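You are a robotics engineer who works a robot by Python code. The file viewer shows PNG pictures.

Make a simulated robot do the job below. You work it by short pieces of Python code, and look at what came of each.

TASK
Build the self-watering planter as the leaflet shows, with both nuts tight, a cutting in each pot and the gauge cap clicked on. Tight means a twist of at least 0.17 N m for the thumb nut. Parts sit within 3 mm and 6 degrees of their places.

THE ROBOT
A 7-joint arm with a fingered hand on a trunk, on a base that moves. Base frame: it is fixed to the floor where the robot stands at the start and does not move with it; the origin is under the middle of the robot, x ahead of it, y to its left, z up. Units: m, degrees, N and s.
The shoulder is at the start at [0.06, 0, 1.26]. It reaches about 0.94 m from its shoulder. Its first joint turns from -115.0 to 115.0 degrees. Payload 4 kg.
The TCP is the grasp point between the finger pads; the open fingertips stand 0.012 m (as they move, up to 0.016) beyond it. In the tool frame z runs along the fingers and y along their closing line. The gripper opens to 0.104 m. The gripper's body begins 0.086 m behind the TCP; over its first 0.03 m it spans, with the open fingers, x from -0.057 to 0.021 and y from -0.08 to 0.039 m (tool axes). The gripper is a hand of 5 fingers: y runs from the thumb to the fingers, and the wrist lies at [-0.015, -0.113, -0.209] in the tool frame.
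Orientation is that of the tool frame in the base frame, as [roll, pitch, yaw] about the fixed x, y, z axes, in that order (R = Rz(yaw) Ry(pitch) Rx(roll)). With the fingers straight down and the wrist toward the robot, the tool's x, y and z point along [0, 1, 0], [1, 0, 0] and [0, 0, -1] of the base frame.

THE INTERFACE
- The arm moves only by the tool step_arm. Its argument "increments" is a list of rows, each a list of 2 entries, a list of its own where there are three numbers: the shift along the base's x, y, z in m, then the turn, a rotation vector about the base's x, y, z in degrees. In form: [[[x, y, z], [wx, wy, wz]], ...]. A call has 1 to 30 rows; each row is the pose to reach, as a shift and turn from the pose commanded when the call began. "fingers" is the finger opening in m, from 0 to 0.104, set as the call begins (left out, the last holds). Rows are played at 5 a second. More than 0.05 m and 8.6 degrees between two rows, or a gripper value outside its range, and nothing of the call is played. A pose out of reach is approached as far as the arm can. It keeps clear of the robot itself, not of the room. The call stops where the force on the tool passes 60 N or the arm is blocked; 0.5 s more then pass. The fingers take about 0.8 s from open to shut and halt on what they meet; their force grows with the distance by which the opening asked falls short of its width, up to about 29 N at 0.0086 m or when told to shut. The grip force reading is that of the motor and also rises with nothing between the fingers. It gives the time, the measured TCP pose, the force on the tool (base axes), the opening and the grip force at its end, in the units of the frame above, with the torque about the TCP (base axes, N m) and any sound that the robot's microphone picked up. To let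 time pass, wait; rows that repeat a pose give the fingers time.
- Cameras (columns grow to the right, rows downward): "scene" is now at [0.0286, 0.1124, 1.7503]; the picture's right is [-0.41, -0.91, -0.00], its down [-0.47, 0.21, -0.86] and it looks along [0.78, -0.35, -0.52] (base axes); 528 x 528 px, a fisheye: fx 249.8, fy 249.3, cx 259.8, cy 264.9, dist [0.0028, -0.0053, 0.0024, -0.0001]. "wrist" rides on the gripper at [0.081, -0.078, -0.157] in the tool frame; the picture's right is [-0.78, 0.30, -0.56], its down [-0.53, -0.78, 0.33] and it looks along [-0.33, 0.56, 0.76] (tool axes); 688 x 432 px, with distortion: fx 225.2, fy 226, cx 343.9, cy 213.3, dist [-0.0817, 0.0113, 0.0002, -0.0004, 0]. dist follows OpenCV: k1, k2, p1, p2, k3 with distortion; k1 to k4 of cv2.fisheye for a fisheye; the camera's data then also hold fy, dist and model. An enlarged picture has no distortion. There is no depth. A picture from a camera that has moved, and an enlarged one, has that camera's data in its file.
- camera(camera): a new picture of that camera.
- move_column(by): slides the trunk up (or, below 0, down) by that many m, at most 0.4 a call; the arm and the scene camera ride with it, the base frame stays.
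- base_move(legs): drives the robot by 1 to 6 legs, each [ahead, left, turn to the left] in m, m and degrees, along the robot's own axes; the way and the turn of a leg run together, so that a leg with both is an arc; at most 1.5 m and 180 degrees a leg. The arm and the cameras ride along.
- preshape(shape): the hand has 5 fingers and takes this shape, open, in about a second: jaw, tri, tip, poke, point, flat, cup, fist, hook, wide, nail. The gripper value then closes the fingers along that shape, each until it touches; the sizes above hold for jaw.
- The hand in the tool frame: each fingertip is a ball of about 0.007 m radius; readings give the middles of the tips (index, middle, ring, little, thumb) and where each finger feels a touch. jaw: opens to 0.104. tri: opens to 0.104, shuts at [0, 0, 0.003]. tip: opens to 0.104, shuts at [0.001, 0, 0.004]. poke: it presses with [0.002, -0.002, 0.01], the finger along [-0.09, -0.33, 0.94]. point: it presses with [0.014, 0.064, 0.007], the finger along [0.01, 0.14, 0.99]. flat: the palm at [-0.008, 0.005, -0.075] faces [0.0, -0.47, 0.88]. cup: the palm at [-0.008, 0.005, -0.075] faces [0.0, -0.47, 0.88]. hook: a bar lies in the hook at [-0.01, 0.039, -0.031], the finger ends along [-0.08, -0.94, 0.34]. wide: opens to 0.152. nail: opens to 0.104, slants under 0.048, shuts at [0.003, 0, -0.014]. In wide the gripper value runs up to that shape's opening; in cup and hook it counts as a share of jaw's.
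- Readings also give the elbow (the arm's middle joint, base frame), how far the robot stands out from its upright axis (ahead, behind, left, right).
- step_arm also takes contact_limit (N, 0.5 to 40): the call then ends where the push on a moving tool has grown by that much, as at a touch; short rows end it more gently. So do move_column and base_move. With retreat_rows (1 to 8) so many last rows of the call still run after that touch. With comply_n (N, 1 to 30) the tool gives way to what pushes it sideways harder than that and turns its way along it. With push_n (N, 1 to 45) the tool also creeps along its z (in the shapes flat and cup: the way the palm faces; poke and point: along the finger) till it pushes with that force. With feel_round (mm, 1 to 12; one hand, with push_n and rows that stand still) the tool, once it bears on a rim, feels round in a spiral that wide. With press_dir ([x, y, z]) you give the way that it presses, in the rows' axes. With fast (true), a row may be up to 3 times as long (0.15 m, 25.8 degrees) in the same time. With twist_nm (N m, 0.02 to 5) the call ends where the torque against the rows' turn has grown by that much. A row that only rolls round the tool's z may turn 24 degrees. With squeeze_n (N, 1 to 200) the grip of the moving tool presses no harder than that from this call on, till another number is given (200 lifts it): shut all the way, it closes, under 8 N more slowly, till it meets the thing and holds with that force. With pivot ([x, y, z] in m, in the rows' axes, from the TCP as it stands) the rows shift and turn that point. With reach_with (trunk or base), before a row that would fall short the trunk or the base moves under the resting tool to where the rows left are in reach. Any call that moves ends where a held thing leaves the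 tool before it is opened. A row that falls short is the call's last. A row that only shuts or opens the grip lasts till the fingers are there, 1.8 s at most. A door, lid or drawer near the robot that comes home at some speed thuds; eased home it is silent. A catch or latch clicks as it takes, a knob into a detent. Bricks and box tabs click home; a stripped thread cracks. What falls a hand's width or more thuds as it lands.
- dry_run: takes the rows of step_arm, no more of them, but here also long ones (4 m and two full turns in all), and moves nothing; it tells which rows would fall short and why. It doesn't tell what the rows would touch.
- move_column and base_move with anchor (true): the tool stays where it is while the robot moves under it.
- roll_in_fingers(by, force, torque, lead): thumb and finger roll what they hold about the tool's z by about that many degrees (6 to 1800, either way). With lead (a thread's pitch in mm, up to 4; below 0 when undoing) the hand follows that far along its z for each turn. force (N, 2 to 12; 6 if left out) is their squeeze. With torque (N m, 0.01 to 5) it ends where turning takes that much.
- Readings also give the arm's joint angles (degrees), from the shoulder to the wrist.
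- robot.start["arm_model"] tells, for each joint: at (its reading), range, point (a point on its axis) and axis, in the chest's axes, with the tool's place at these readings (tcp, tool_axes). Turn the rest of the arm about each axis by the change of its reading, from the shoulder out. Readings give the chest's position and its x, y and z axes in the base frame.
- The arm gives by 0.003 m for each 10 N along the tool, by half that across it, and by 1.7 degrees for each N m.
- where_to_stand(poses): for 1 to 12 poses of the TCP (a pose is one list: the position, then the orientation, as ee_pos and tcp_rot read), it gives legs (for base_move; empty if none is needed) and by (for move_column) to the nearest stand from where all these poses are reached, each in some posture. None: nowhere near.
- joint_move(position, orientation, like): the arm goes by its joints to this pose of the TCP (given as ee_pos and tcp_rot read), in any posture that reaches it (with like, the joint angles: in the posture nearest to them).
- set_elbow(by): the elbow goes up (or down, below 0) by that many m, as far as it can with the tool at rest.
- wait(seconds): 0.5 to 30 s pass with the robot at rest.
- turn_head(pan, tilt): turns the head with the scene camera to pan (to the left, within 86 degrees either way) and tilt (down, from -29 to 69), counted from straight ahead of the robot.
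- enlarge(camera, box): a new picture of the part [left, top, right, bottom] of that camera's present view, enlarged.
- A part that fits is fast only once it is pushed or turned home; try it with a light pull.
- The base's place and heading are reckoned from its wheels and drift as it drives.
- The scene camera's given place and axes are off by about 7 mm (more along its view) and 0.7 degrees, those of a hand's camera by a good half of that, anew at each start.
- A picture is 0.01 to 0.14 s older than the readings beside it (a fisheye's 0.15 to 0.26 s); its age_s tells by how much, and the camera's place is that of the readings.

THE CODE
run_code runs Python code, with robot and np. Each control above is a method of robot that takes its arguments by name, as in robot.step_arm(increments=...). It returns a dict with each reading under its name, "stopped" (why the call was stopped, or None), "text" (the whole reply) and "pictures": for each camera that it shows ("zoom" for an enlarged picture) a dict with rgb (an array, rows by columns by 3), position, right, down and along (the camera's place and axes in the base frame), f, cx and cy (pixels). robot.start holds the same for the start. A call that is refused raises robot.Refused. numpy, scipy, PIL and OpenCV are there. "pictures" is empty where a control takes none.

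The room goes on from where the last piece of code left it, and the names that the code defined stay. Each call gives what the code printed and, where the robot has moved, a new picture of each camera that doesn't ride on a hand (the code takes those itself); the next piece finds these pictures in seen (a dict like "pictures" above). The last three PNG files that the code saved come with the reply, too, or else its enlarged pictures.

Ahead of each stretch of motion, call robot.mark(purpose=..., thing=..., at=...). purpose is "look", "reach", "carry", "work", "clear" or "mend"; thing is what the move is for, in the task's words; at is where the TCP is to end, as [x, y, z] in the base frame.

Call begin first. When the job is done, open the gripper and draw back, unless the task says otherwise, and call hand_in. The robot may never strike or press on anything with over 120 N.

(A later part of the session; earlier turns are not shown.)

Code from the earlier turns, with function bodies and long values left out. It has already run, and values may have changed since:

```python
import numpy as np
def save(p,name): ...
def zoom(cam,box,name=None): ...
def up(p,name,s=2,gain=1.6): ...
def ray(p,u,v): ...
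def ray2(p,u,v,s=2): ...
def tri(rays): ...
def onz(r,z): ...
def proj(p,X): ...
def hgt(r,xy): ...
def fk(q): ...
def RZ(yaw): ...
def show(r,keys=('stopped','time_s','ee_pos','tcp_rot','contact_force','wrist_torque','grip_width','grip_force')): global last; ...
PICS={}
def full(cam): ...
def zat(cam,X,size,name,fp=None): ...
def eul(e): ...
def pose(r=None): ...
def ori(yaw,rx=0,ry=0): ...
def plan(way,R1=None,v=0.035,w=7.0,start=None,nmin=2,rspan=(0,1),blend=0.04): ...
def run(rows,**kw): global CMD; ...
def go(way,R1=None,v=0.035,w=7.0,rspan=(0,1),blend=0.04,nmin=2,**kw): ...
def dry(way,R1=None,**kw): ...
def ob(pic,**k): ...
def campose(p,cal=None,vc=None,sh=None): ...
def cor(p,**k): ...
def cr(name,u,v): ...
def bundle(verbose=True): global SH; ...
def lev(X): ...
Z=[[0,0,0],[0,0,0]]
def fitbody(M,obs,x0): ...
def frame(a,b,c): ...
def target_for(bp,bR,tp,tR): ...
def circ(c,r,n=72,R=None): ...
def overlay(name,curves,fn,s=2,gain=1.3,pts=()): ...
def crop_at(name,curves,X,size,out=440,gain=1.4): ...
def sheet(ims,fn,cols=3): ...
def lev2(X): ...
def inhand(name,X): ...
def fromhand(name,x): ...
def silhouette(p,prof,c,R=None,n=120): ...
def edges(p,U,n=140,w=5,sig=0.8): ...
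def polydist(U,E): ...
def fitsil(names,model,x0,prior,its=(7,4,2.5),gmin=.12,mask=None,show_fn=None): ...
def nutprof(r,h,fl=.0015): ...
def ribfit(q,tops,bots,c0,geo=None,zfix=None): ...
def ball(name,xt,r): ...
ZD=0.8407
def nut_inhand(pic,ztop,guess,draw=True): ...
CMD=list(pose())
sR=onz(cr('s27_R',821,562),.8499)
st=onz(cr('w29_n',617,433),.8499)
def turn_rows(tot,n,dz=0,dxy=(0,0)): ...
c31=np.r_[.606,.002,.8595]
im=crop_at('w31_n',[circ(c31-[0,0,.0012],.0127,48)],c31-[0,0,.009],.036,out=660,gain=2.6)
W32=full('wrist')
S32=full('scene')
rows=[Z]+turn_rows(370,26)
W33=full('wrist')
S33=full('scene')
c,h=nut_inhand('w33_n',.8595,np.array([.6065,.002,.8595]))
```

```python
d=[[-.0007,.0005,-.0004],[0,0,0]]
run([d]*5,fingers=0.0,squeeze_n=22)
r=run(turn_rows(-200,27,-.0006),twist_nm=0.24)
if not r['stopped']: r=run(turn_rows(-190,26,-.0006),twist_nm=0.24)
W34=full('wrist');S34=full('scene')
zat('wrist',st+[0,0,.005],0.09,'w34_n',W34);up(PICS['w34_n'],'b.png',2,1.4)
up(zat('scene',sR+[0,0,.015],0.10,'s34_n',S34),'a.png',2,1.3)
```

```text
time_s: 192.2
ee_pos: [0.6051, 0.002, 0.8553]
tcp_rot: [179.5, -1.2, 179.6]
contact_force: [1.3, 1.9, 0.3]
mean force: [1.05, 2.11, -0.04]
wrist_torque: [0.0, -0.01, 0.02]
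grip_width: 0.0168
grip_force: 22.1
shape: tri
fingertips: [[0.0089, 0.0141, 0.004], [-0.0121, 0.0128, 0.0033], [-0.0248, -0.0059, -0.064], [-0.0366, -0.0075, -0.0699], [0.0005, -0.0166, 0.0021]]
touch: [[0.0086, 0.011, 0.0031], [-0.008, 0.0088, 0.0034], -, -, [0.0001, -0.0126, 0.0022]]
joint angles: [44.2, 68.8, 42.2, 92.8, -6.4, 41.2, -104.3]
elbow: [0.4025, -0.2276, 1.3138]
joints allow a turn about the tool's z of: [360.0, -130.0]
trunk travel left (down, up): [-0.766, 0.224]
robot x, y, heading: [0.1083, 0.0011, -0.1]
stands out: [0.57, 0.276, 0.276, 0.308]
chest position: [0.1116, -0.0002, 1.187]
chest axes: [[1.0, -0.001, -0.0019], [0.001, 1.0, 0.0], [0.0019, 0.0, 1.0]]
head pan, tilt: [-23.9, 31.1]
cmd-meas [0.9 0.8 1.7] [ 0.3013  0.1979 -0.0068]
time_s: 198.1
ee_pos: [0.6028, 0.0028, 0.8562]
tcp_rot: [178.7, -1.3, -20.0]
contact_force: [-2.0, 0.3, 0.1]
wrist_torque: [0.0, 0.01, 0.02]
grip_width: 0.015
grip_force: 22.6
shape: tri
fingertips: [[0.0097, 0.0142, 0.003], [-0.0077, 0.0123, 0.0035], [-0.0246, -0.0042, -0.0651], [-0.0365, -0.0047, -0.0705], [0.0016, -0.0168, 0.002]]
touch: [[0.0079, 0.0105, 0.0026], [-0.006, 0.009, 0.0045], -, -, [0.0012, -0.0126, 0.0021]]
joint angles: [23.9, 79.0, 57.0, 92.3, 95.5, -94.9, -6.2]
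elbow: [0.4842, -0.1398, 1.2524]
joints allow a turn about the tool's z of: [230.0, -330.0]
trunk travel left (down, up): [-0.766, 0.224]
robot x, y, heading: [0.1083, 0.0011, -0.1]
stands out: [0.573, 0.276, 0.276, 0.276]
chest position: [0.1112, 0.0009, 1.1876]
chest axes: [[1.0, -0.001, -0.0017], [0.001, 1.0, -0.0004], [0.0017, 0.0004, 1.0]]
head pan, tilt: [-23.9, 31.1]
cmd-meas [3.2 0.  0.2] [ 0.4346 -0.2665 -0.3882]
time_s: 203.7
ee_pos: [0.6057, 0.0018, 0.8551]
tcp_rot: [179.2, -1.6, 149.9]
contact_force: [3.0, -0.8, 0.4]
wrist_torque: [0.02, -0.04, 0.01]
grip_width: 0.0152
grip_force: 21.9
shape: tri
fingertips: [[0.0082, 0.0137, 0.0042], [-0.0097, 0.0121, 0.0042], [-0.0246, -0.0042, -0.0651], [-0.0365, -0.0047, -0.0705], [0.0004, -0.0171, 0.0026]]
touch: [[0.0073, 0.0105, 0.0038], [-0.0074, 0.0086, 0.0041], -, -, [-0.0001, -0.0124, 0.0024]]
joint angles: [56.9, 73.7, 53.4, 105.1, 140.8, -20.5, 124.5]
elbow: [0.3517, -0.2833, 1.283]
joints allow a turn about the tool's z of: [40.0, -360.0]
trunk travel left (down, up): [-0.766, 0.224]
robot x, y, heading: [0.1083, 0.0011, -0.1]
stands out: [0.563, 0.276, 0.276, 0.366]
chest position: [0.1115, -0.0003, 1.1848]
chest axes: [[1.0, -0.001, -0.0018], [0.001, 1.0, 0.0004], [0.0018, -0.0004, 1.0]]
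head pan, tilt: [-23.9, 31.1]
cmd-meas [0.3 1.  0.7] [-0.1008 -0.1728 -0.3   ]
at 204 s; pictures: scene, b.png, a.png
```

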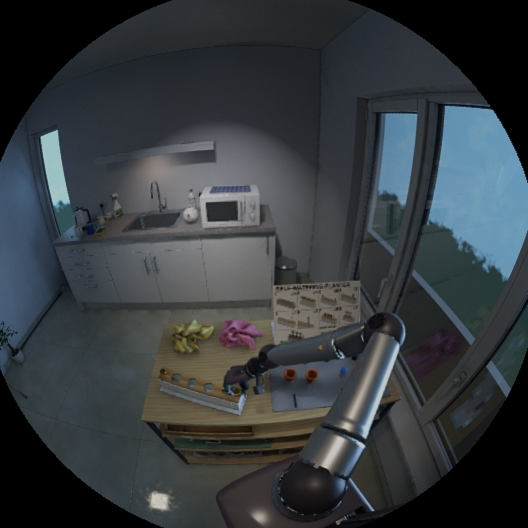

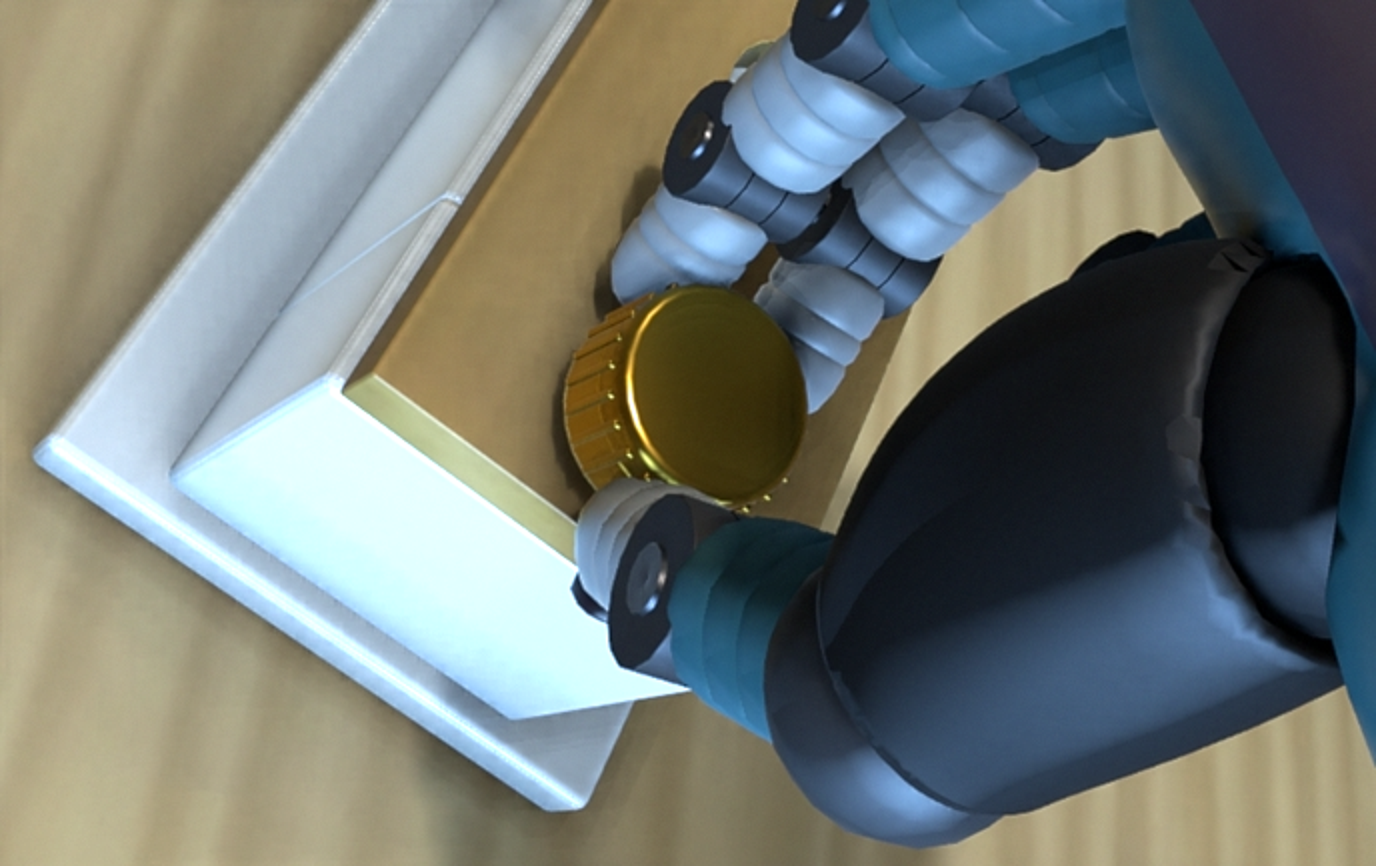

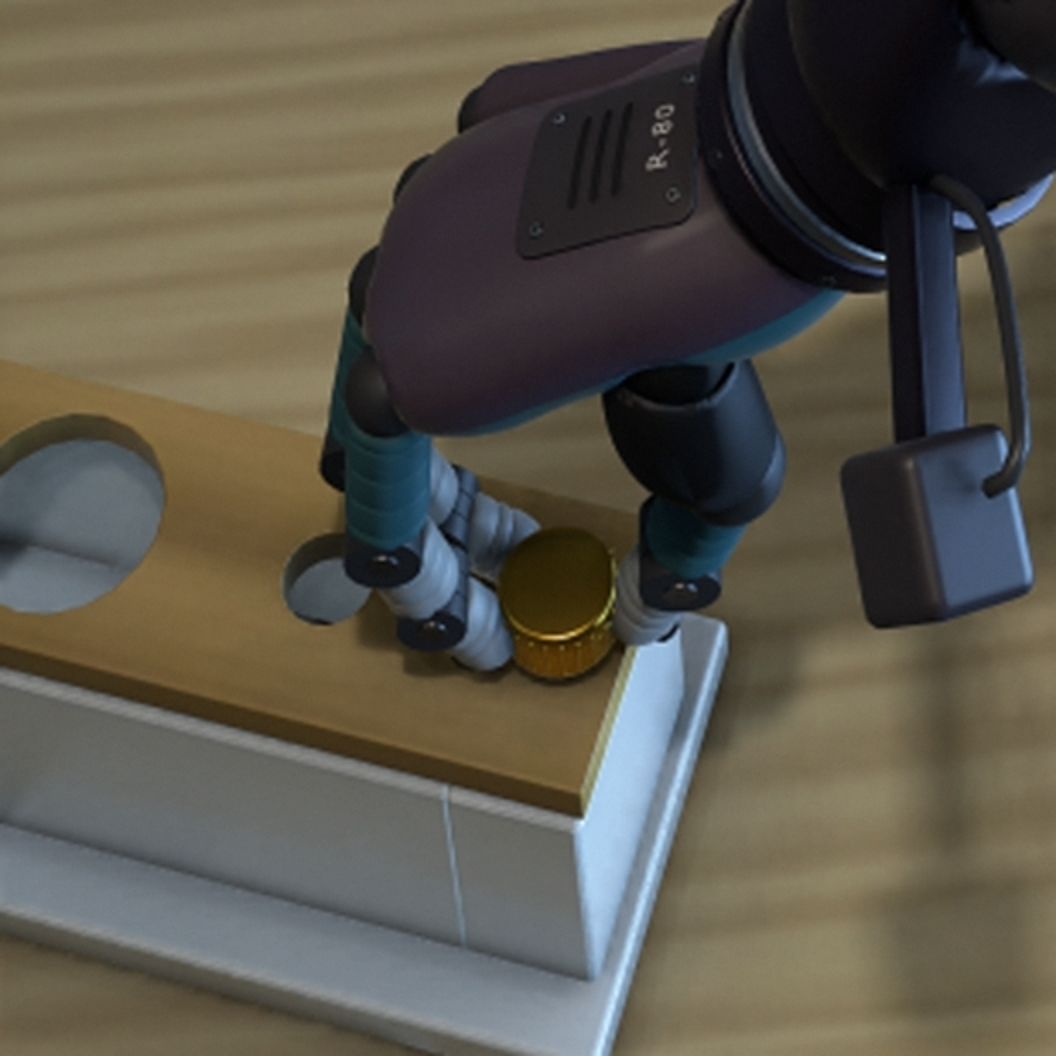

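```python
rows=[Z]+turn_rows(390,26)
print(robot.dry_run(increments=rows)['text'].split('\n')[0])
run(rows,fingers=0.044)
W35=full('wrist')
zat('wrist',st+[0,0,.005],0.07,'w35_n',W35)
c,h=nut_inhand('w35_n',.8587,np.array([.6055,.003,.8587]),draw=False);print(c,h*1e3)
p,R=pose();e=c-R.apply([0,.0003,0])-CMD[0];print(e*1e3)
if np.abs(e[:2]).max()<.004:
    d=[[float(e[0]*.7),float(e[1]*.7),.0002],[0,0,0]]
    run([d]*5,fingers=0.0,squeeze_n=24)
    r=run(turn_rows(-200,27,-.0005),twist_nm=0.24)
    if not r['stopped']: r=run(turn_rows(-180,28,-.0004),twist_nm=0.24)
W36=full('wrist');S36=full('scene')
zat('wrist',st+[0,0,.005],0.09,'w36_n',W36);up(PICS['w36_n'],'b.png',2,1.4)
up(zat('scene',sR+[0,0,.015],0.10,'s36_n',S36),'a.png',2,1.3)
```

```text
every row is in reach
time_s: 210.5
ee_pos: [0.6062, 0.0015, 0.8559]
tcp_rot: [179.4, -1.5, 179.8]
contact_force: [-0.5, 1.0, -0.4]
wrist_torque: [-0.01, 0.04, -0.04]
grip_width: 0.0438
grip_force: 0.0
shape: tri
fingertips: [[0.0079, 0.0291, 0.0031], [-0.0085, 0.0295, 0.0039], [-0.0244, -0.0073, -0.0545], [-0.0353, -0.0076, -0.0618], [-0.0003, -0.0301, 0.0029]]
joint angles: [44.6, 69.2, 42.9, 92.6, -7.4, 41.7, -103.4]
elbow: [0.4031, -0.233, 1.3099]
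joints allow a turn about the tool's z of: [360.0, -130.0]
trunk travel left (down, up): [-0.766, 0.224]
robot x, y, heading: [0.1083, 0.0011, -0.1]
stands out: [0.57, 0.276, 0.276, 0.311]
chest position: [0.1112, 0.0006, 1.1859]
chest axes: [[1.0, -0.0011, -0.0017], [0.0011, 1.0, 0.0002], [0.0017, -0.0002, 1.0]]
head pan, tilt: [-23.9, 31.1]
cmd-meas [-0.2  1.3 -0.1] [ 0.1994 -0.101  -0.2051]
[0.6053 0.0025 0.8587] [ 0.9664  1.0733 -2.7646]
[-0.6909 -0.5525  2.8969]
time_s: 212.9
ee_pos: [0.6058, 0.0016, 0.8568]
tcp_rot: [179.4, -1.4, 179.9]
contact_force: [-0.6, -0.4, -0.2]
mean force: [0.02, -0.25, -0.33]
wrist_torque: [0.06, -0.01, -0.02]
grip_width: 0.0152
grip_force: 24.2
shape: tri
fingertips: [[0.009, 0.015, 0.0046], [-0.0088, 0.0149, 0.0046], [-0.0246, -0.0061, -0.0642], [-0.0359, -0.0069, -0.0692], [0.0001, -0.015, 0.0029]]
touch: [[0.0066, 0.0116, 0.0038], [-0.0053, 0.0113, 0.003], -, -, [-0.0007, -0.0107, 0.0021]]
joint angles: [44.7, 69.2, 42.9, 92.7, -7.5, 41.7, -103.7]
elbow: [0.4031, -0.233, 1.3099]
joints allow a turn about the tool's z of: [360.0, -130.0]
trunk travel left (down, up): [-0.766, 0.224]
robot x, y, heading: [0.1083, 0.0011, -0.1]
stands out: [0.57, 0.276, 0.276, 0.312]
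chest position: [0.1112, 0.0005, 1.1859]
chest axes: [[1.0, -0.0011, -0.0017], [0.0011, 1.0, 0.0003], [0.0017, -0.0003, 1.0]]
head pan, tilt: [-23.9, 31.1]
cmd-meas [-0.2836  0.8132 -0.8   ] [ 0.1999 -0.0009 -0.3049]
time_s: 218.8
ee_pos: [0.6043, 0.0019, 0.8552]
tcp_rot: [179.2, -1.2, -20.2]
contact_force: [0.9, 2.7, 0.6]
wrist_torque: [-0.03, 0.0, 0.02]
grip_width: 0.014
grip_force: 24.2
shape: tri
fingertips: [[0.009, 0.015, 0.0046], [-0.0087, 0.0141, 0.0027], [-0.025, -0.0042, -0.065], [-0.0368, -0.0046, -0.0712], [0.0008, -0.0162, 0.0024]]
touch: [[0.0077, 0.0116, 0.0023], [-0.0073, 0.0101, 0.003], -, -, [0.0013, -0.0108, 0.0026]]
joint angles: [24.5, 79.5, 57.9, 92.2, 94.8, -95.4, -6.3]
elbow: [0.4816, -0.1419, 1.2472]
joints allow a turn about the tool's z of: [230.0, -330.0]
trunk travel left (down, up): [-0.766, 0.224]
robot x, y, heading: [0.1083, 0.0011, -0.1]
stands out: [0.574, 0.276, 0.276, 0.276]
chest position: [0.1124, 0.0007, 1.1849]
chest axes: [[1.0, -0.001, -0.0022], [0.001, 1.0, -0.0008], [0.0022, 0.0008, 1.0]]
head pan, tilt: [-23.9, 31.1]
cmd-meas [1.2164 0.5132 0.3   ] [-0.0694 -0.1876 -0.2   ]
time_s: 224.9
ee_pos: [0.6058, 0.0012, 0.8553]
tcp_rot: [179.3, -1.2, 159.7]
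contact_force: [0.7, 0.5, 1.2]
wrist_torque: [0.02, -0.03, 0.01]
grip_width: 0.0145
grip_force: 23.3
shape: tri
fingertips: [[0.0074, 0.0136, 0.0039], [-0.0087, 0.0141, 0.0027], [-0.025, -0.0042, -0.065], [-0.0368, -0.0046, -0.0712], [-0.0003, -0.016, 0.0032]]
touch: [[0.0059, 0.0108, 0.003], [-0.0059, 0.0108, 0.0027], -, -, [-0.0002, -0.0106, 0.002]]
joint angles: [58.5, 79.2, 58.2, 101.0, 136.8, -30.9, 117.3]
elbow: [0.3496, -0.2923, 1.2545]
joints allow a turn about the tool's z of: [50.0, -360.0]
trunk travel left (down, up): [-0.766, 0.224]
robot x, y, heading: [0.1083, 0.0011, -0.1]
stands out: [0.563, 0.276, 0.276, 0.376]
chest position: [0.1116, -0.0007, 1.1883]
chest axes: [[1.0, -0.001, -0.0015], [0.001, 1.0, 0.0004], [0.0015, -0.0004, 1.0]]
head pan, tilt: [-23.9, 31.1]
cmd-meas [-0.2836  1.2132 -0.2   ] [ 0.1633  0.1528 -0.1023]
at 225 s; pictures: scene, b.png, a.png
```

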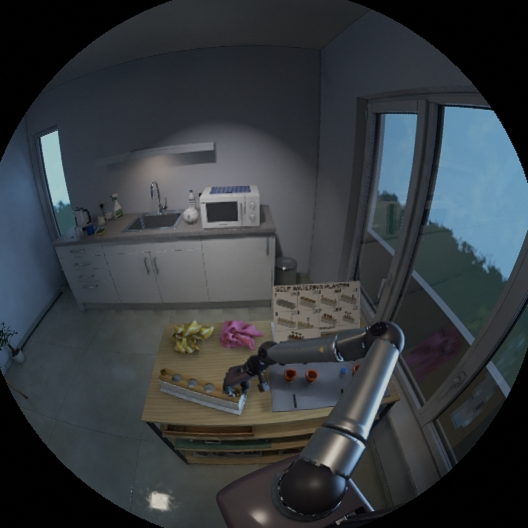

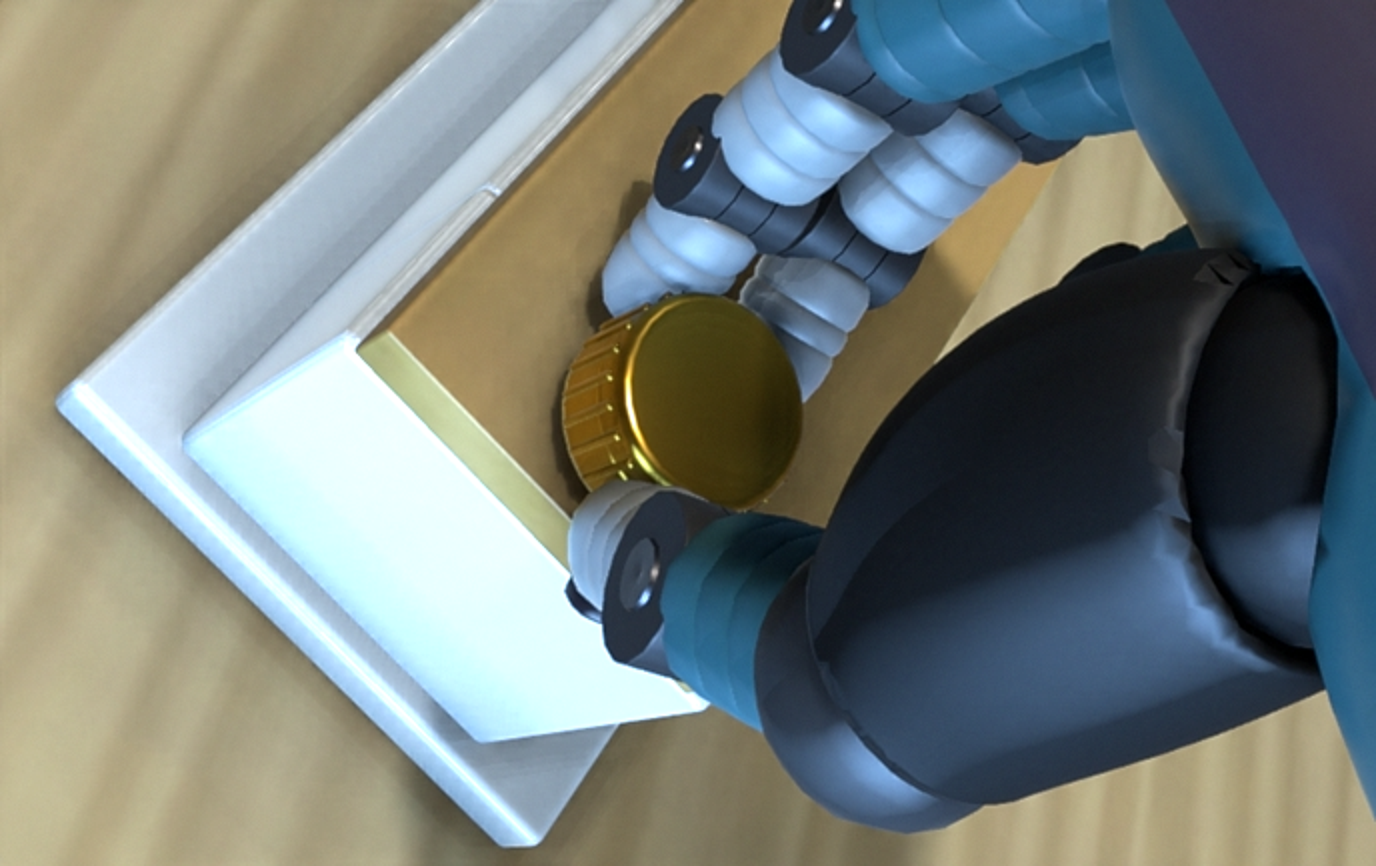

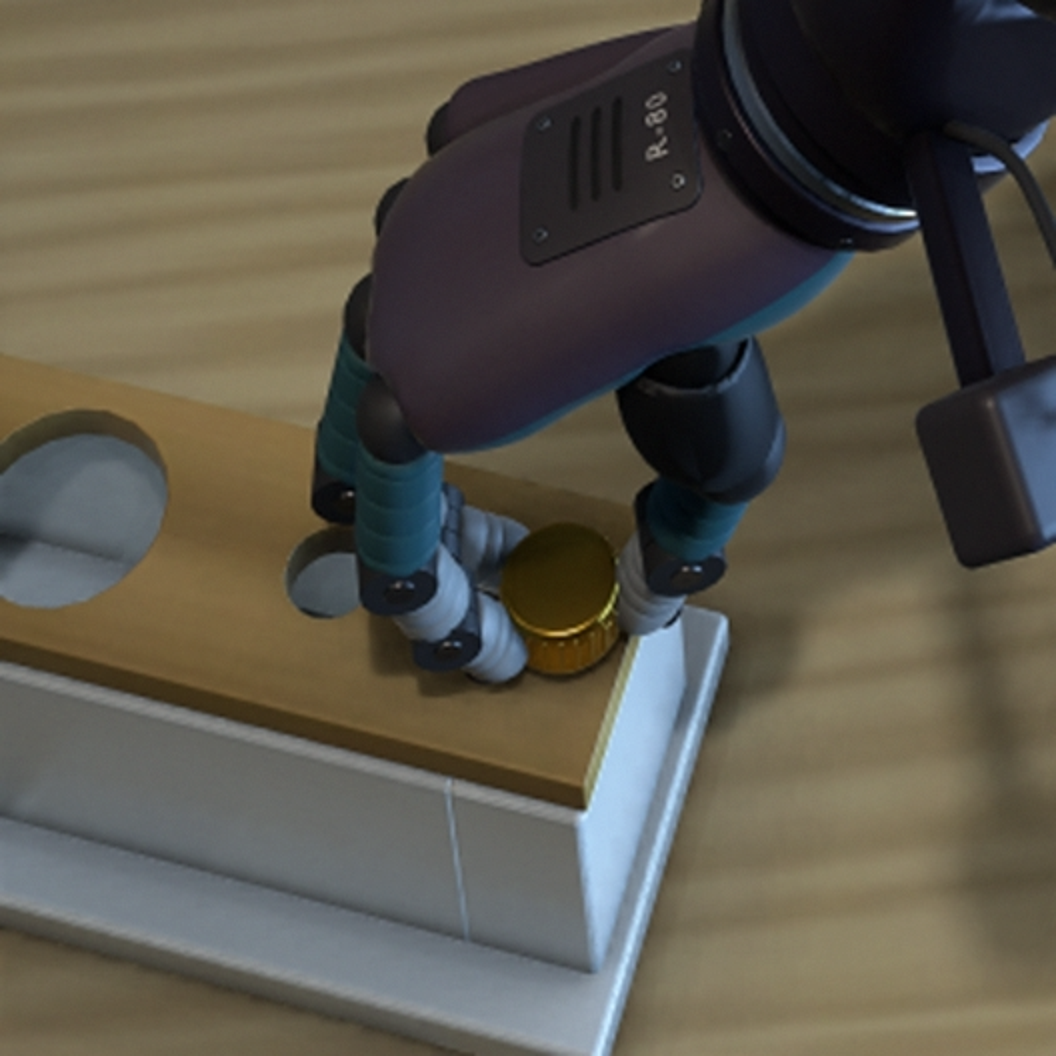

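```python
r=run([[[0,0,0],[0,0,-4.0*k]] for k in range(1,11)],twist_nm=0.24)
```

```text
time_s: 227.5
ee_pos: [0.6039, 0.0006, 0.855]
tcp_rot: [179.3, -1.6, 120.0]
contact_force: [-1.9, -0.6, -0.5]
wrist_torque: [-0.03, 0.0, 0.01]
grip_width: 0.0144
grip_force: 23.9
shape: tri
fingertips: [[0.0075, 0.0137, 0.0031], [-0.0091, 0.0134, 0.0047], [-0.025, -0.0042, -0.065], [-0.0368, -0.0046, -0.0712], [-0.0008, -0.0153, 0.0035]]
touch: [[0.0063, 0.0113, 0.0027], [-0.007, 0.0107, 0.0036], -, -, [-0.0009, -0.0109, 0.0018]]
joint angles: [40.1, 58.4, 31.5, 115.6, 153.3, 12.1, 150.3]
elbow: [0.3971, -0.1897, 1.3722]
joints allow a turn about the tool's z of: [10.0, -360.0]
trunk travel left (down, up): [-0.766, 0.224]
robot x, y, heading: [0.1083, 0.0011, -0.1]
stands out: [0.55, 0.276, 0.276, 0.276]
chest position: [0.1113, -0.0002, 1.1882]
chest axes: [[1.0, -0.001, -0.0013], [0.001, 1.0, 0.0], [0.0013, 0.0, 1.0]]
head pan, tilt: [-23.9, 31.1]
cmd-meas [1.6164 1.8132 0.1   ] [-0.1239 -0.1861 -0.4026]
at 227 s; pictures: scene
```

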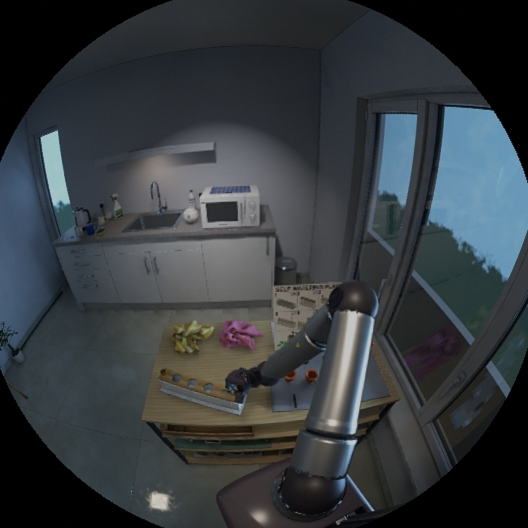

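```python
rows=[Z]+turn_rows(420,27)
print(robot.dry_run(increments=rows)['text'].split('\n')[0])
run(rows,fingers=0.044)
W37=full('wrist')
zat('wrist',st+[0,0,.005],0.07,'w37_n',W37)
c,h=nut_inhand('w37_n',.8578,np.array([.6055,.0025,.8578]),draw=False);print(c,h*1e3)
p,R=pose();e=c-R.apply([0,.0003,0])-CMD[0];print(e*1e3)
if np.abs(e[:2]).max()<.004:
    d=[[float(e[0]*.7),float(e[1]*.7),.0003],[0,0,0]]
    run([d]*5,fingers=0.0,squeeze_n=24)
    r=run(turn_rows(-170,30,-.0003),twist_nm=0.24)
W38=full('wrist');S38=full('scene')
zat('wrist',st+[0,0,.005],0.09,'w38_n',W38);up(PICS['w38_n'],'b.png',2,1.4)
up(zat('scene',sR+[0,0,.015],0.10,'s38_n',S38),'a.png',2,1.3)
```

```text
Traceback (most recent call last):
  File "code75", line 3, in <module>
    print(robot.dry_run(increments=rows)['text'].split('\n')[0])
          ~~~~~~~~~~~~~^^^^^^^^^^^^^^^^^
Refused: 404.0731169145206 is not a number from -400 to 400
at 227 s; pictures: none, as the robot has not moved
```

```python
rows=[Z]+turn_rows(390,26)
print(robot.dry_run(increments=rows)['text'].split('\n')[0])
run(rows,fingers=0.044)
W37=full('wrist')
zat('wrist',st+[0,0,.005],0.07,'w37_n',W37)
c,h=nut_inhand('w37_n',.8578,np.array([.6055,.0025,.8578]),draw=False);print(c,h*1e3)
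p,R=pose();e=c-R.apply([0,.0003,0])-CMD[0];print(e*1e3)
if np.abs(e[:2]).max()<.004:
    d=[[float(e[0]*.7),float(e[1]*.7),.0003],[0,0,0]]
    run([d]*5,fingers=0.0,squeeze_n=24)
    r=run(turn_rows(-170,30,-.0003),twist_nm=0.24)
W38=full('wrist');S38=full('scene')
zat('wrist',st+[0,0,.005],0.09,'w38_n',W38);up(PICS['w38_n'],'b.png',2,1.4)
up(zat('scene',sR+[0,0,.015],0.10,'s38_n',S38),'a.png',2,1.3)
```

```text
every row is in reach
time_s: 234.3
ee_pos: [0.6037, 0.0004, 0.8555]
tcp_rot: [179.2, -1.3, 149.7]
contact_force: [0.2, 0.8, -0.5]
wrist_torque: [0.0, -0.01, -0.01]
grip_width: 0.0454
grip_force: 0.1
shape: tri
fingertips: [[0.0073, 0.0296, 0.0038], [-0.0082, 0.0287, 0.0046], [-0.0252, -0.0078, -0.0551], [-0.0379, -0.0079, -0.062], [0.0003, -0.0295, 0.0026]]
joint angles: [49.4, 65.9, 42.3, 105.4, -0.2, 16.0, -88.2]
elbow: [0.3781, -0.2432, 1.3288]
joints allow a turn about the tool's z of: [360.0, -160.0]
trunk travel left (down, up): [-0.766, 0.224]
robot x, y, heading: [0.1083, 0.0011, -0.1]
stands out: [0.561, 0.276, 0.276, 0.325]
chest position: [0.1106, -0.0006, 1.1864]
chest axes: [[1.0, -0.0011, -0.0015], [0.0011, 1.0, 0.0003], [0.0015, -0.0003, 1.0]]
head pan, tilt: [-23.9, 31.1]
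cmd-meas [ 1.8164  2.0132 -0.4   ] [ 0.0505  0.0863 -0.1   ]
[0.6066 0.0021 0.8578] [-1.6207  2.9792 -2.296 ]
[ 0.9637 -0.5721  2.6958]
time_s: 237.1
ee_pos: [0.6067, 0.0017, 0.8548]
tcp_rot: [179.2, -1.2, 149.6]
contact_force: [1.6, 1.9, -0.7]
mean force: [1.36, 1.52, -0.1]
wrist_torque: [0.05, -0.01, 0.0]
grip_width: 0.0156
grip_force: 23.7
shape: tri
fingertips: [[0.01, 0.013, 0.004], [-0.008, 0.0131, 0.0039], [-0.0245, -0.005, -0.0647], [-0.0366, -0.0057, -0.071], [-0.0005, -0.0168, 0.0014]]
touch: [[0.0076, 0.0102, 0.0034], [-0.0063, 0.0099, 0.0037], -, -, [-0.0006, -0.0124, 0.0022]]
joint angles: [49.4, 66.0, 42.4, 105.1, -0.1, 16.1, -88.2]
elbow: [0.3758, -0.2443, 1.3288]
joints allow a turn about the tool's z of: [360.0, -160.0]
trunk travel left (down, up): [-0.766, 0.224]
robot x, y, heading: [0.1083, 0.0011, -0.1]
stands out: [0.563, 0.276, 0.276, 0.325]
chest position: [0.1111, -0.0004, 1.1864]
chest axes: [[1.0, -0.001, -0.0018], [0.001, 1.0, 0.0001], [0.0018, -0.0001, 1.0]]
head pan, tilt: [-23.9, 31.1]
cmd-meas [-0.509   0.3128  0.6   ] [ 0.1012  0.1725 -0.    ]
time_s: 243.8
ee_pos: [0.6039, 0.0023, 0.8547]
tcp_rot: [179.1, -1.1, -20.0]
contact_force: [-2.7, -0.4, -1.2]
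wrist_torque: [-0.06, 0.02, 0.03]
grip_width: 0.0151
grip_force: 24.0
shape: tri
fingertips: [[0.01, 0.013, 0.004], [-0.0092, 0.0134, 0.0037], [-0.025, -0.0038, -0.0666], [-0.0366, -0.0057, -0.071], [-0.0012, -0.0177, 0.0019]]
touch: [[0.0056, 0.0091, 0.0027], [-0.0073, 0.0099, 0.0038], -, -, [-0.001, -0.012, 0.0004]]
joint angles: [23.8, 79.2, 56.7, 91.8, 95.4, -94.3, -6.8]
elbow: [0.4819, -0.1408, 1.2532]
joints allow a turn about the tool's z of: [230.0, -330.0]
trunk travel left (down, up): [-0.766, 0.224]
robot x, y, heading: [0.1083, 0.0011, -0.1]
stands out: [0.575, 0.276, 0.276, 0.276]
chest position: [0.1117, 0.0002, 1.1876]
chest axes: [[1.0, -0.001, -0.0016], [0.001, 1.0, -0.0003], [0.0016, 0.0003, 1.0]]
head pan, tilt: [-23.9, 31.1]
cmd-meas [ 2.291  -0.2872  0.4   ] [-0.0098 -0.3161 -0.3978]
at 244 s; pictures: scene, b.png, a.png
```

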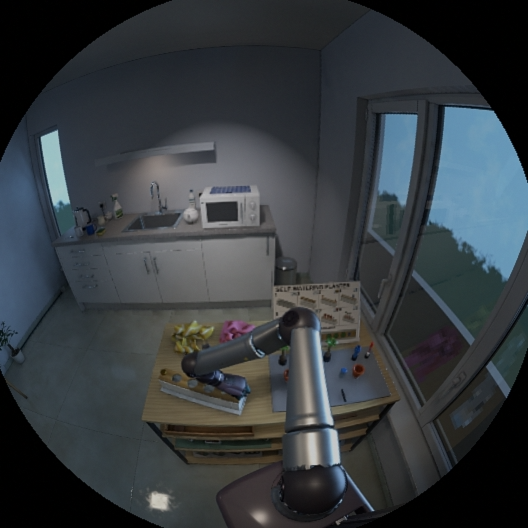

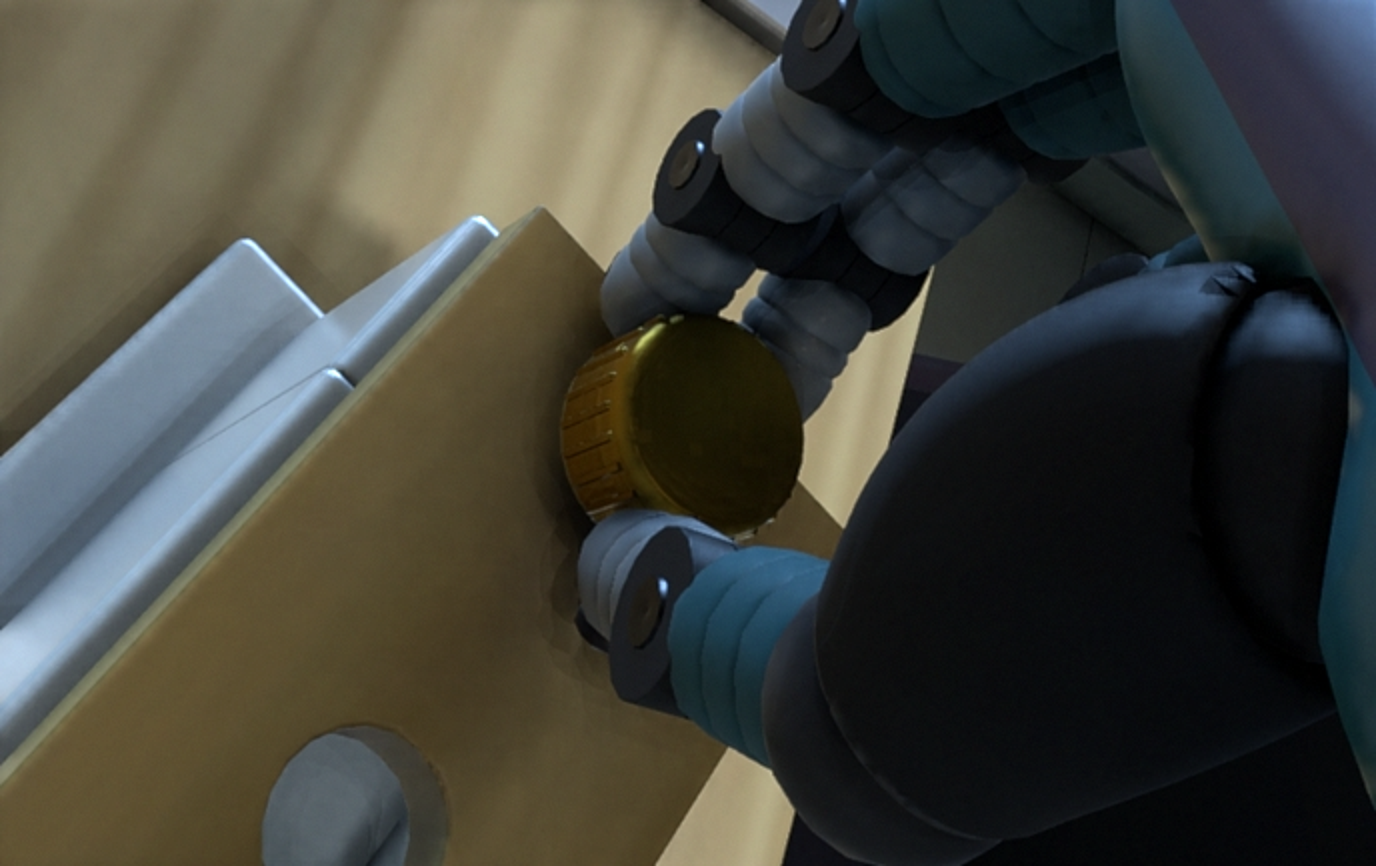

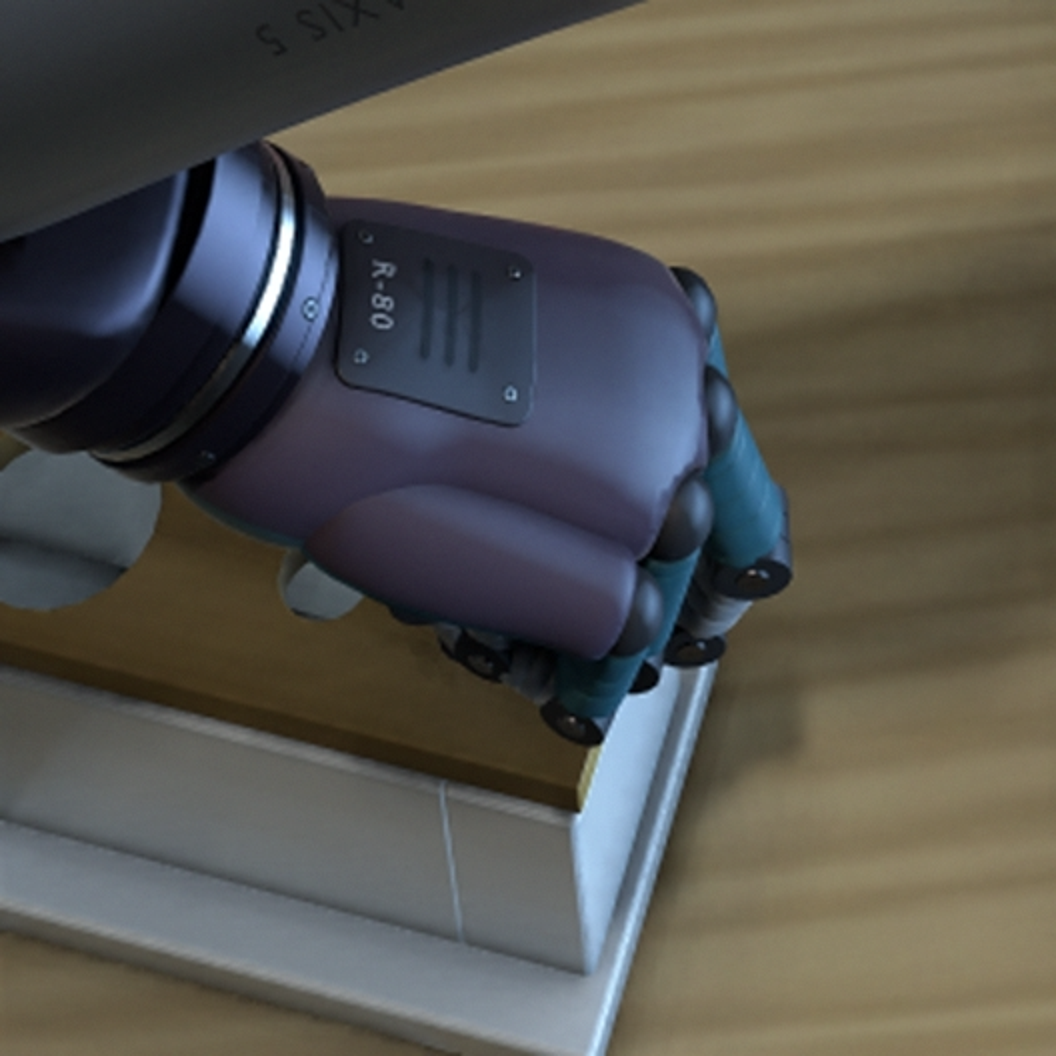

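```python
r=run(turn_rows(-190,30,-.0003),twist_nm=0.24)
W39=full('wrist');S39=full('scene')
zat('wrist',st+[0,0,.005],0.09,'w39_n',W39);up(PICS['w39_n'],'b.png',2,1.4)
up(zat('scene',sR+[0,0,.015],0.10,'s39_n',S39),'a.png',2,1.3)
```

```text
time_s: 250.8
ee_pos: [0.6068, -0.0005, 0.853]
tcp_rot: [179.0, -1.2, 149.8]
contact_force: [2.0, -1.6, -0.3]
wrist_torque: [0.1, -0.1, -0.05]
grip_width: 0.0124
grip_force: 24.0
shape: tri
fingertips: [[0.0079, 0.016, 0.0045], [-0.0089, -0.0005, -0.0031], [-0.0262, -0.0042, -0.0659], [-0.0366, -0.0057, -0.071], [0.0054, -0.0145, 0.0021]]
touch: [[0.0092, 0.0129, 0.0032], -, -, -, [0.0076, -0.0109, 0.0016]]
joint angles: [57.2, 74.5, 53.1, 104.7, 140.2, -20.0, 124.1]
elbow: [0.3519, -0.2836, 1.2821]
joints allow a turn about the tool's z of: [40.0, -360.0]
trunk travel left (down, up): [-0.766, 0.224]
robot x, y, heading: [0.1083, 0.0011, -0.1]
stands out: [0.564, 0.276, 0.276, 0.368]
chest position: [0.1104, 0.0004, 1.1866]
chest axes: [[1.0, -0.0013, -0.0018], [0.0013, 1.0, 0.0006], [0.0018, -0.0006, 1.0]]
head pan, tilt: [-23.9, 31.1]
cmd-meas [-0.609   2.5128  1.8   ] [-0.0717  0.2736 -0.1955]
at 251 s; pictures: scene, b.png, a.png
```

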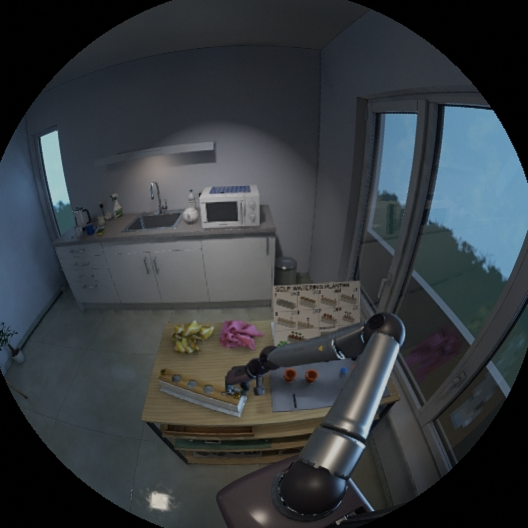

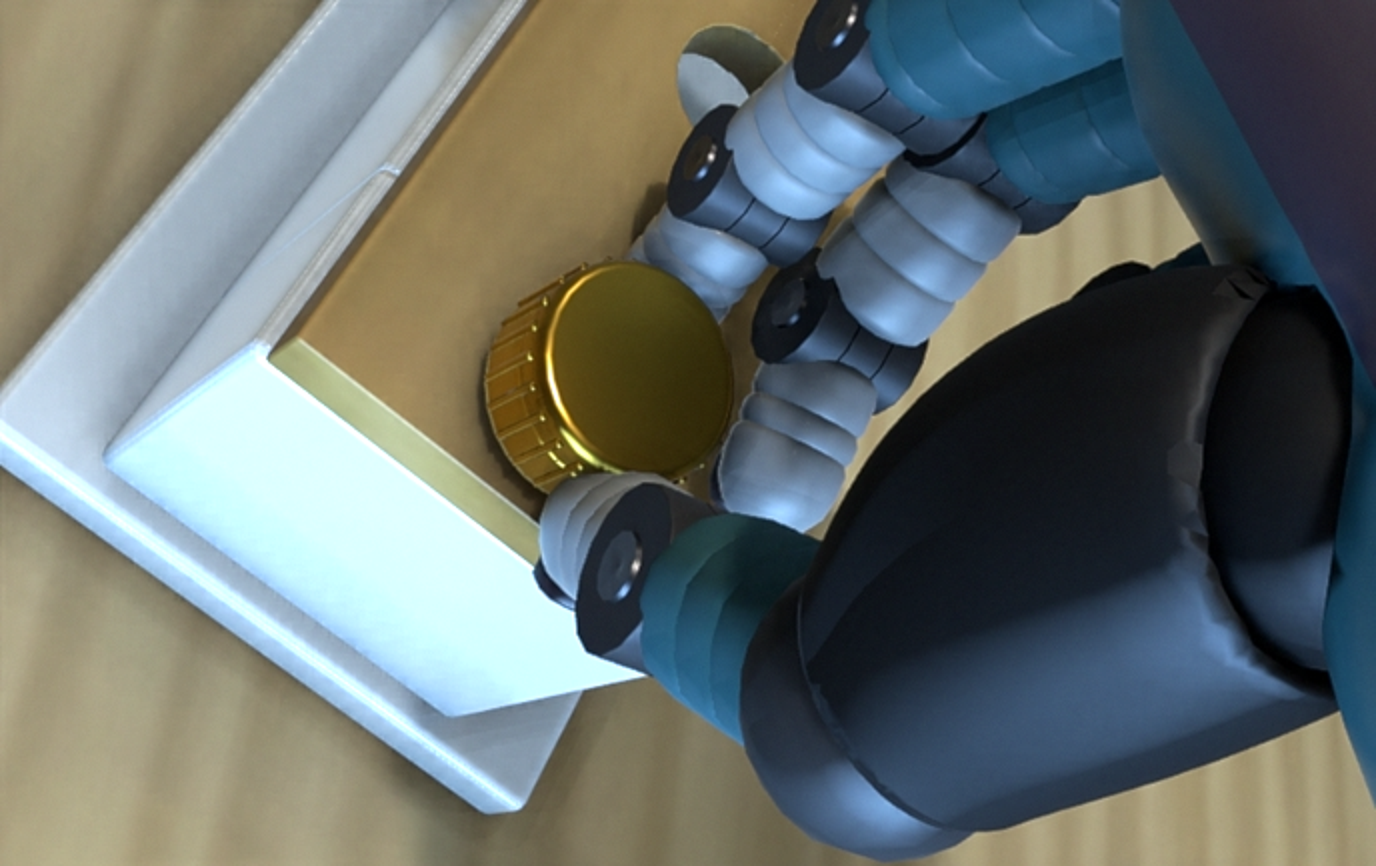

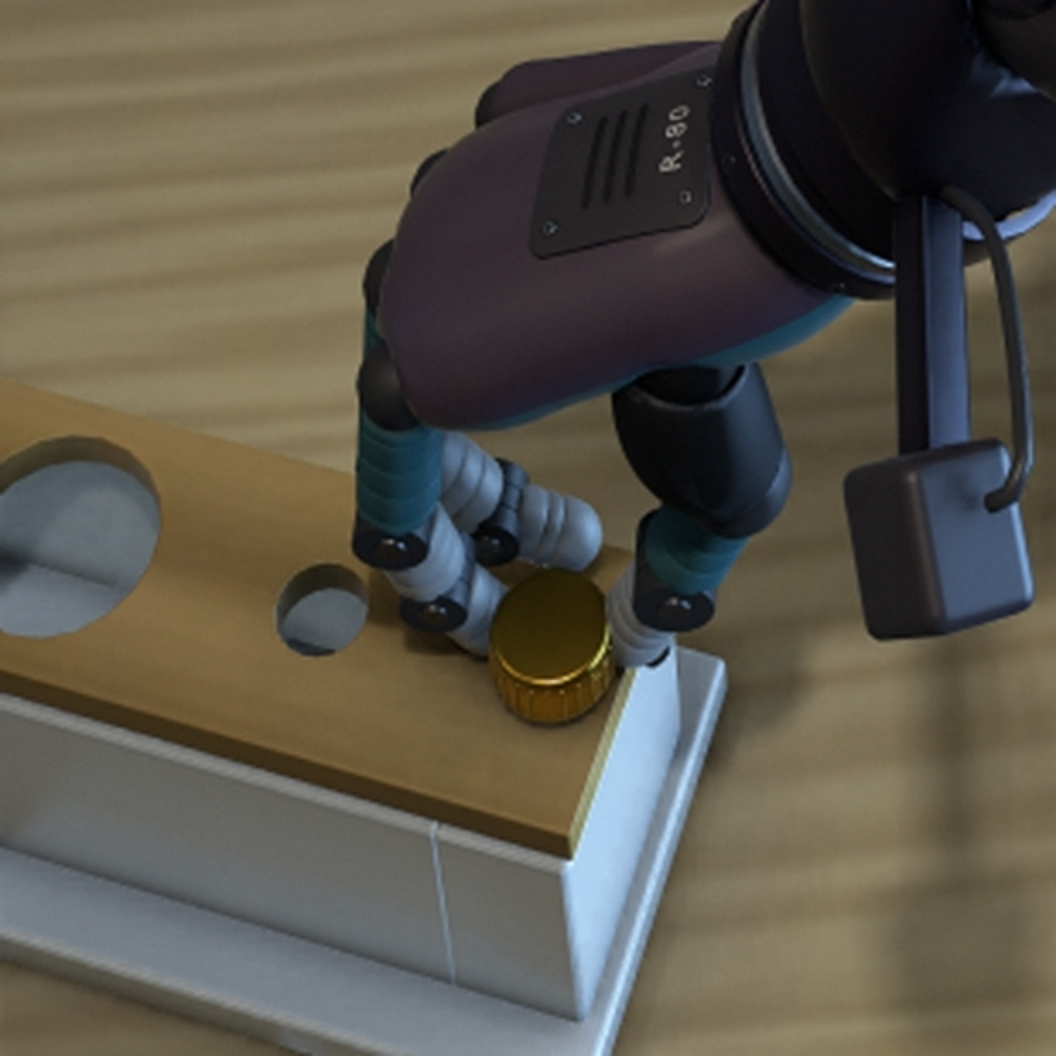

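```python
cw=onz(cr('w39_n',641,369),.8573);cs=onz(cr('s39_n',551,625),.8573);print(cw,cs)
cn=(cw+cs)/2
robot.mark(purpose='mend',thing='thumb nut',at=[float(cn[0]),float(cn[1]),.855])
d=np.r_[cn[:2],.8555]-CMD[0];print(d*1e3)
rows=[Z,[[float(v*.4) for v in d],[0,0,0]],[[float(v) for v in d],[0,0,0]]]
run(rows,fingers=0.046)
rows=turn_rows(330,24)
print(robot.dry_run(increments=rows)['text'].split('\n')[0])
run(rows)
W40=full('wrist');S40=full('scene')
zat('wrist',cn-[0,0,.003],0.07,'w40_n',W40)
c,h=nut_inhand('w40_n',.8573,cn);print(c,h*1e3)
up(zat('scene',sR+[0,0,.015],0.10,'s40_n',S40),'a.png',2,1.3)
```

```text
[0.5985 0.0061 0.8573] [0.5985 0.0055 0.8573]
[-7.6922  3.7658  0.7   ]
time_s: 252.9
ee_pos: [0.5984, 0.0042, 0.8543]
tcp_rot: [179.2, -1.3, 149.9]
contact_force: [-0.8, -0.2, -0.1]
wrist_torque: [0.02, -0.02, 0.01]
grip_width: 0.0459
grip_force: 0.1
shape: tri
fingertips: [[0.0075, 0.03, 0.0041], [-0.0084, 0.0305, 0.0038], [-0.0246, -0.0071, -0.0547], [-0.0358, -0.0083, -0.0626], [0.0008, -0.0312, 0.0035]]
joint angles: [56.9, 73.4, 52.5, 106.5, 140.2, -18.7, 125.0]
elbow: [0.3501, -0.278, 1.2873]
joints allow a turn about the tool's z of: [40.0, -360.0]
trunk travel left (down, up): [-0.766, 0.224]
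robot x, y, heading: [0.1083, 0.0011, -0.1]
stands out: [0.555, 0.276, 0.276, 0.366]
chest position: [0.11, 0.0008, 1.1866]
chest axes: [[1.0, -0.0011, -0.0014], [0.0011, 1.0, 0.0004], [0.0014, -0.0004, 1.0]]
head pan, tilt: [-23.9, 31.1]
cmd-meas [0.0988 1.5786 1.2   ] [ 0.0504  0.0864 -0.3   ]
every row is in reach
time_s: 258.2
ee_pos: [0.5973, 0.0043, 0.8557]
tcp_rot: [179.3, -1.3, 119.9]
contact_force: [0.0, 0.5, 0.0]
wrist_torque: [0.03, -0.04, -0.02]
grip_width: 0.0459
grip_force: 0.2
shape: tri
fingertips: [[0.0075, 0.03, 0.0041], [-0.0084, 0.0305, 0.0038], [-0.0246, -0.0071, -0.0547], [-0.0358, -0.0083, -0.0626], [0.0008, -0.0312, 0.0035]]
joint angles: [48.7, 63.4, 41.5, 117.2, 12.9, -12.3, -75.8]
elbow: [0.3757, -0.2358, 1.3448]
joints allow a turn about the tool's z of: [360.0, -190.0]
trunk travel left (down, up): [-0.766, 0.224]
robot x, y, heading: [0.1083, 0.0011, -0.1]
stands out: [0.553, 0.276, 0.276, 0.318]
chest position: [0.1104, -0.0001, 1.1875]
chest axes: [[1.0, -0.0011, -0.0014], [0.0011, 1.0, 0.0002], [0.0014, -0.0002, 1.0]]
head pan, tilt: [-23.9, 31.1]
cmd-meas [ 1.1988  1.4786 -0.2   ] [ 0.1364 -0.0372 -0.3024]
[0.5987 0.0074 0.8573] [ 2.064   2.7688 -1.5199]
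at 258 s; pictures: scene, n.png, a.png
```

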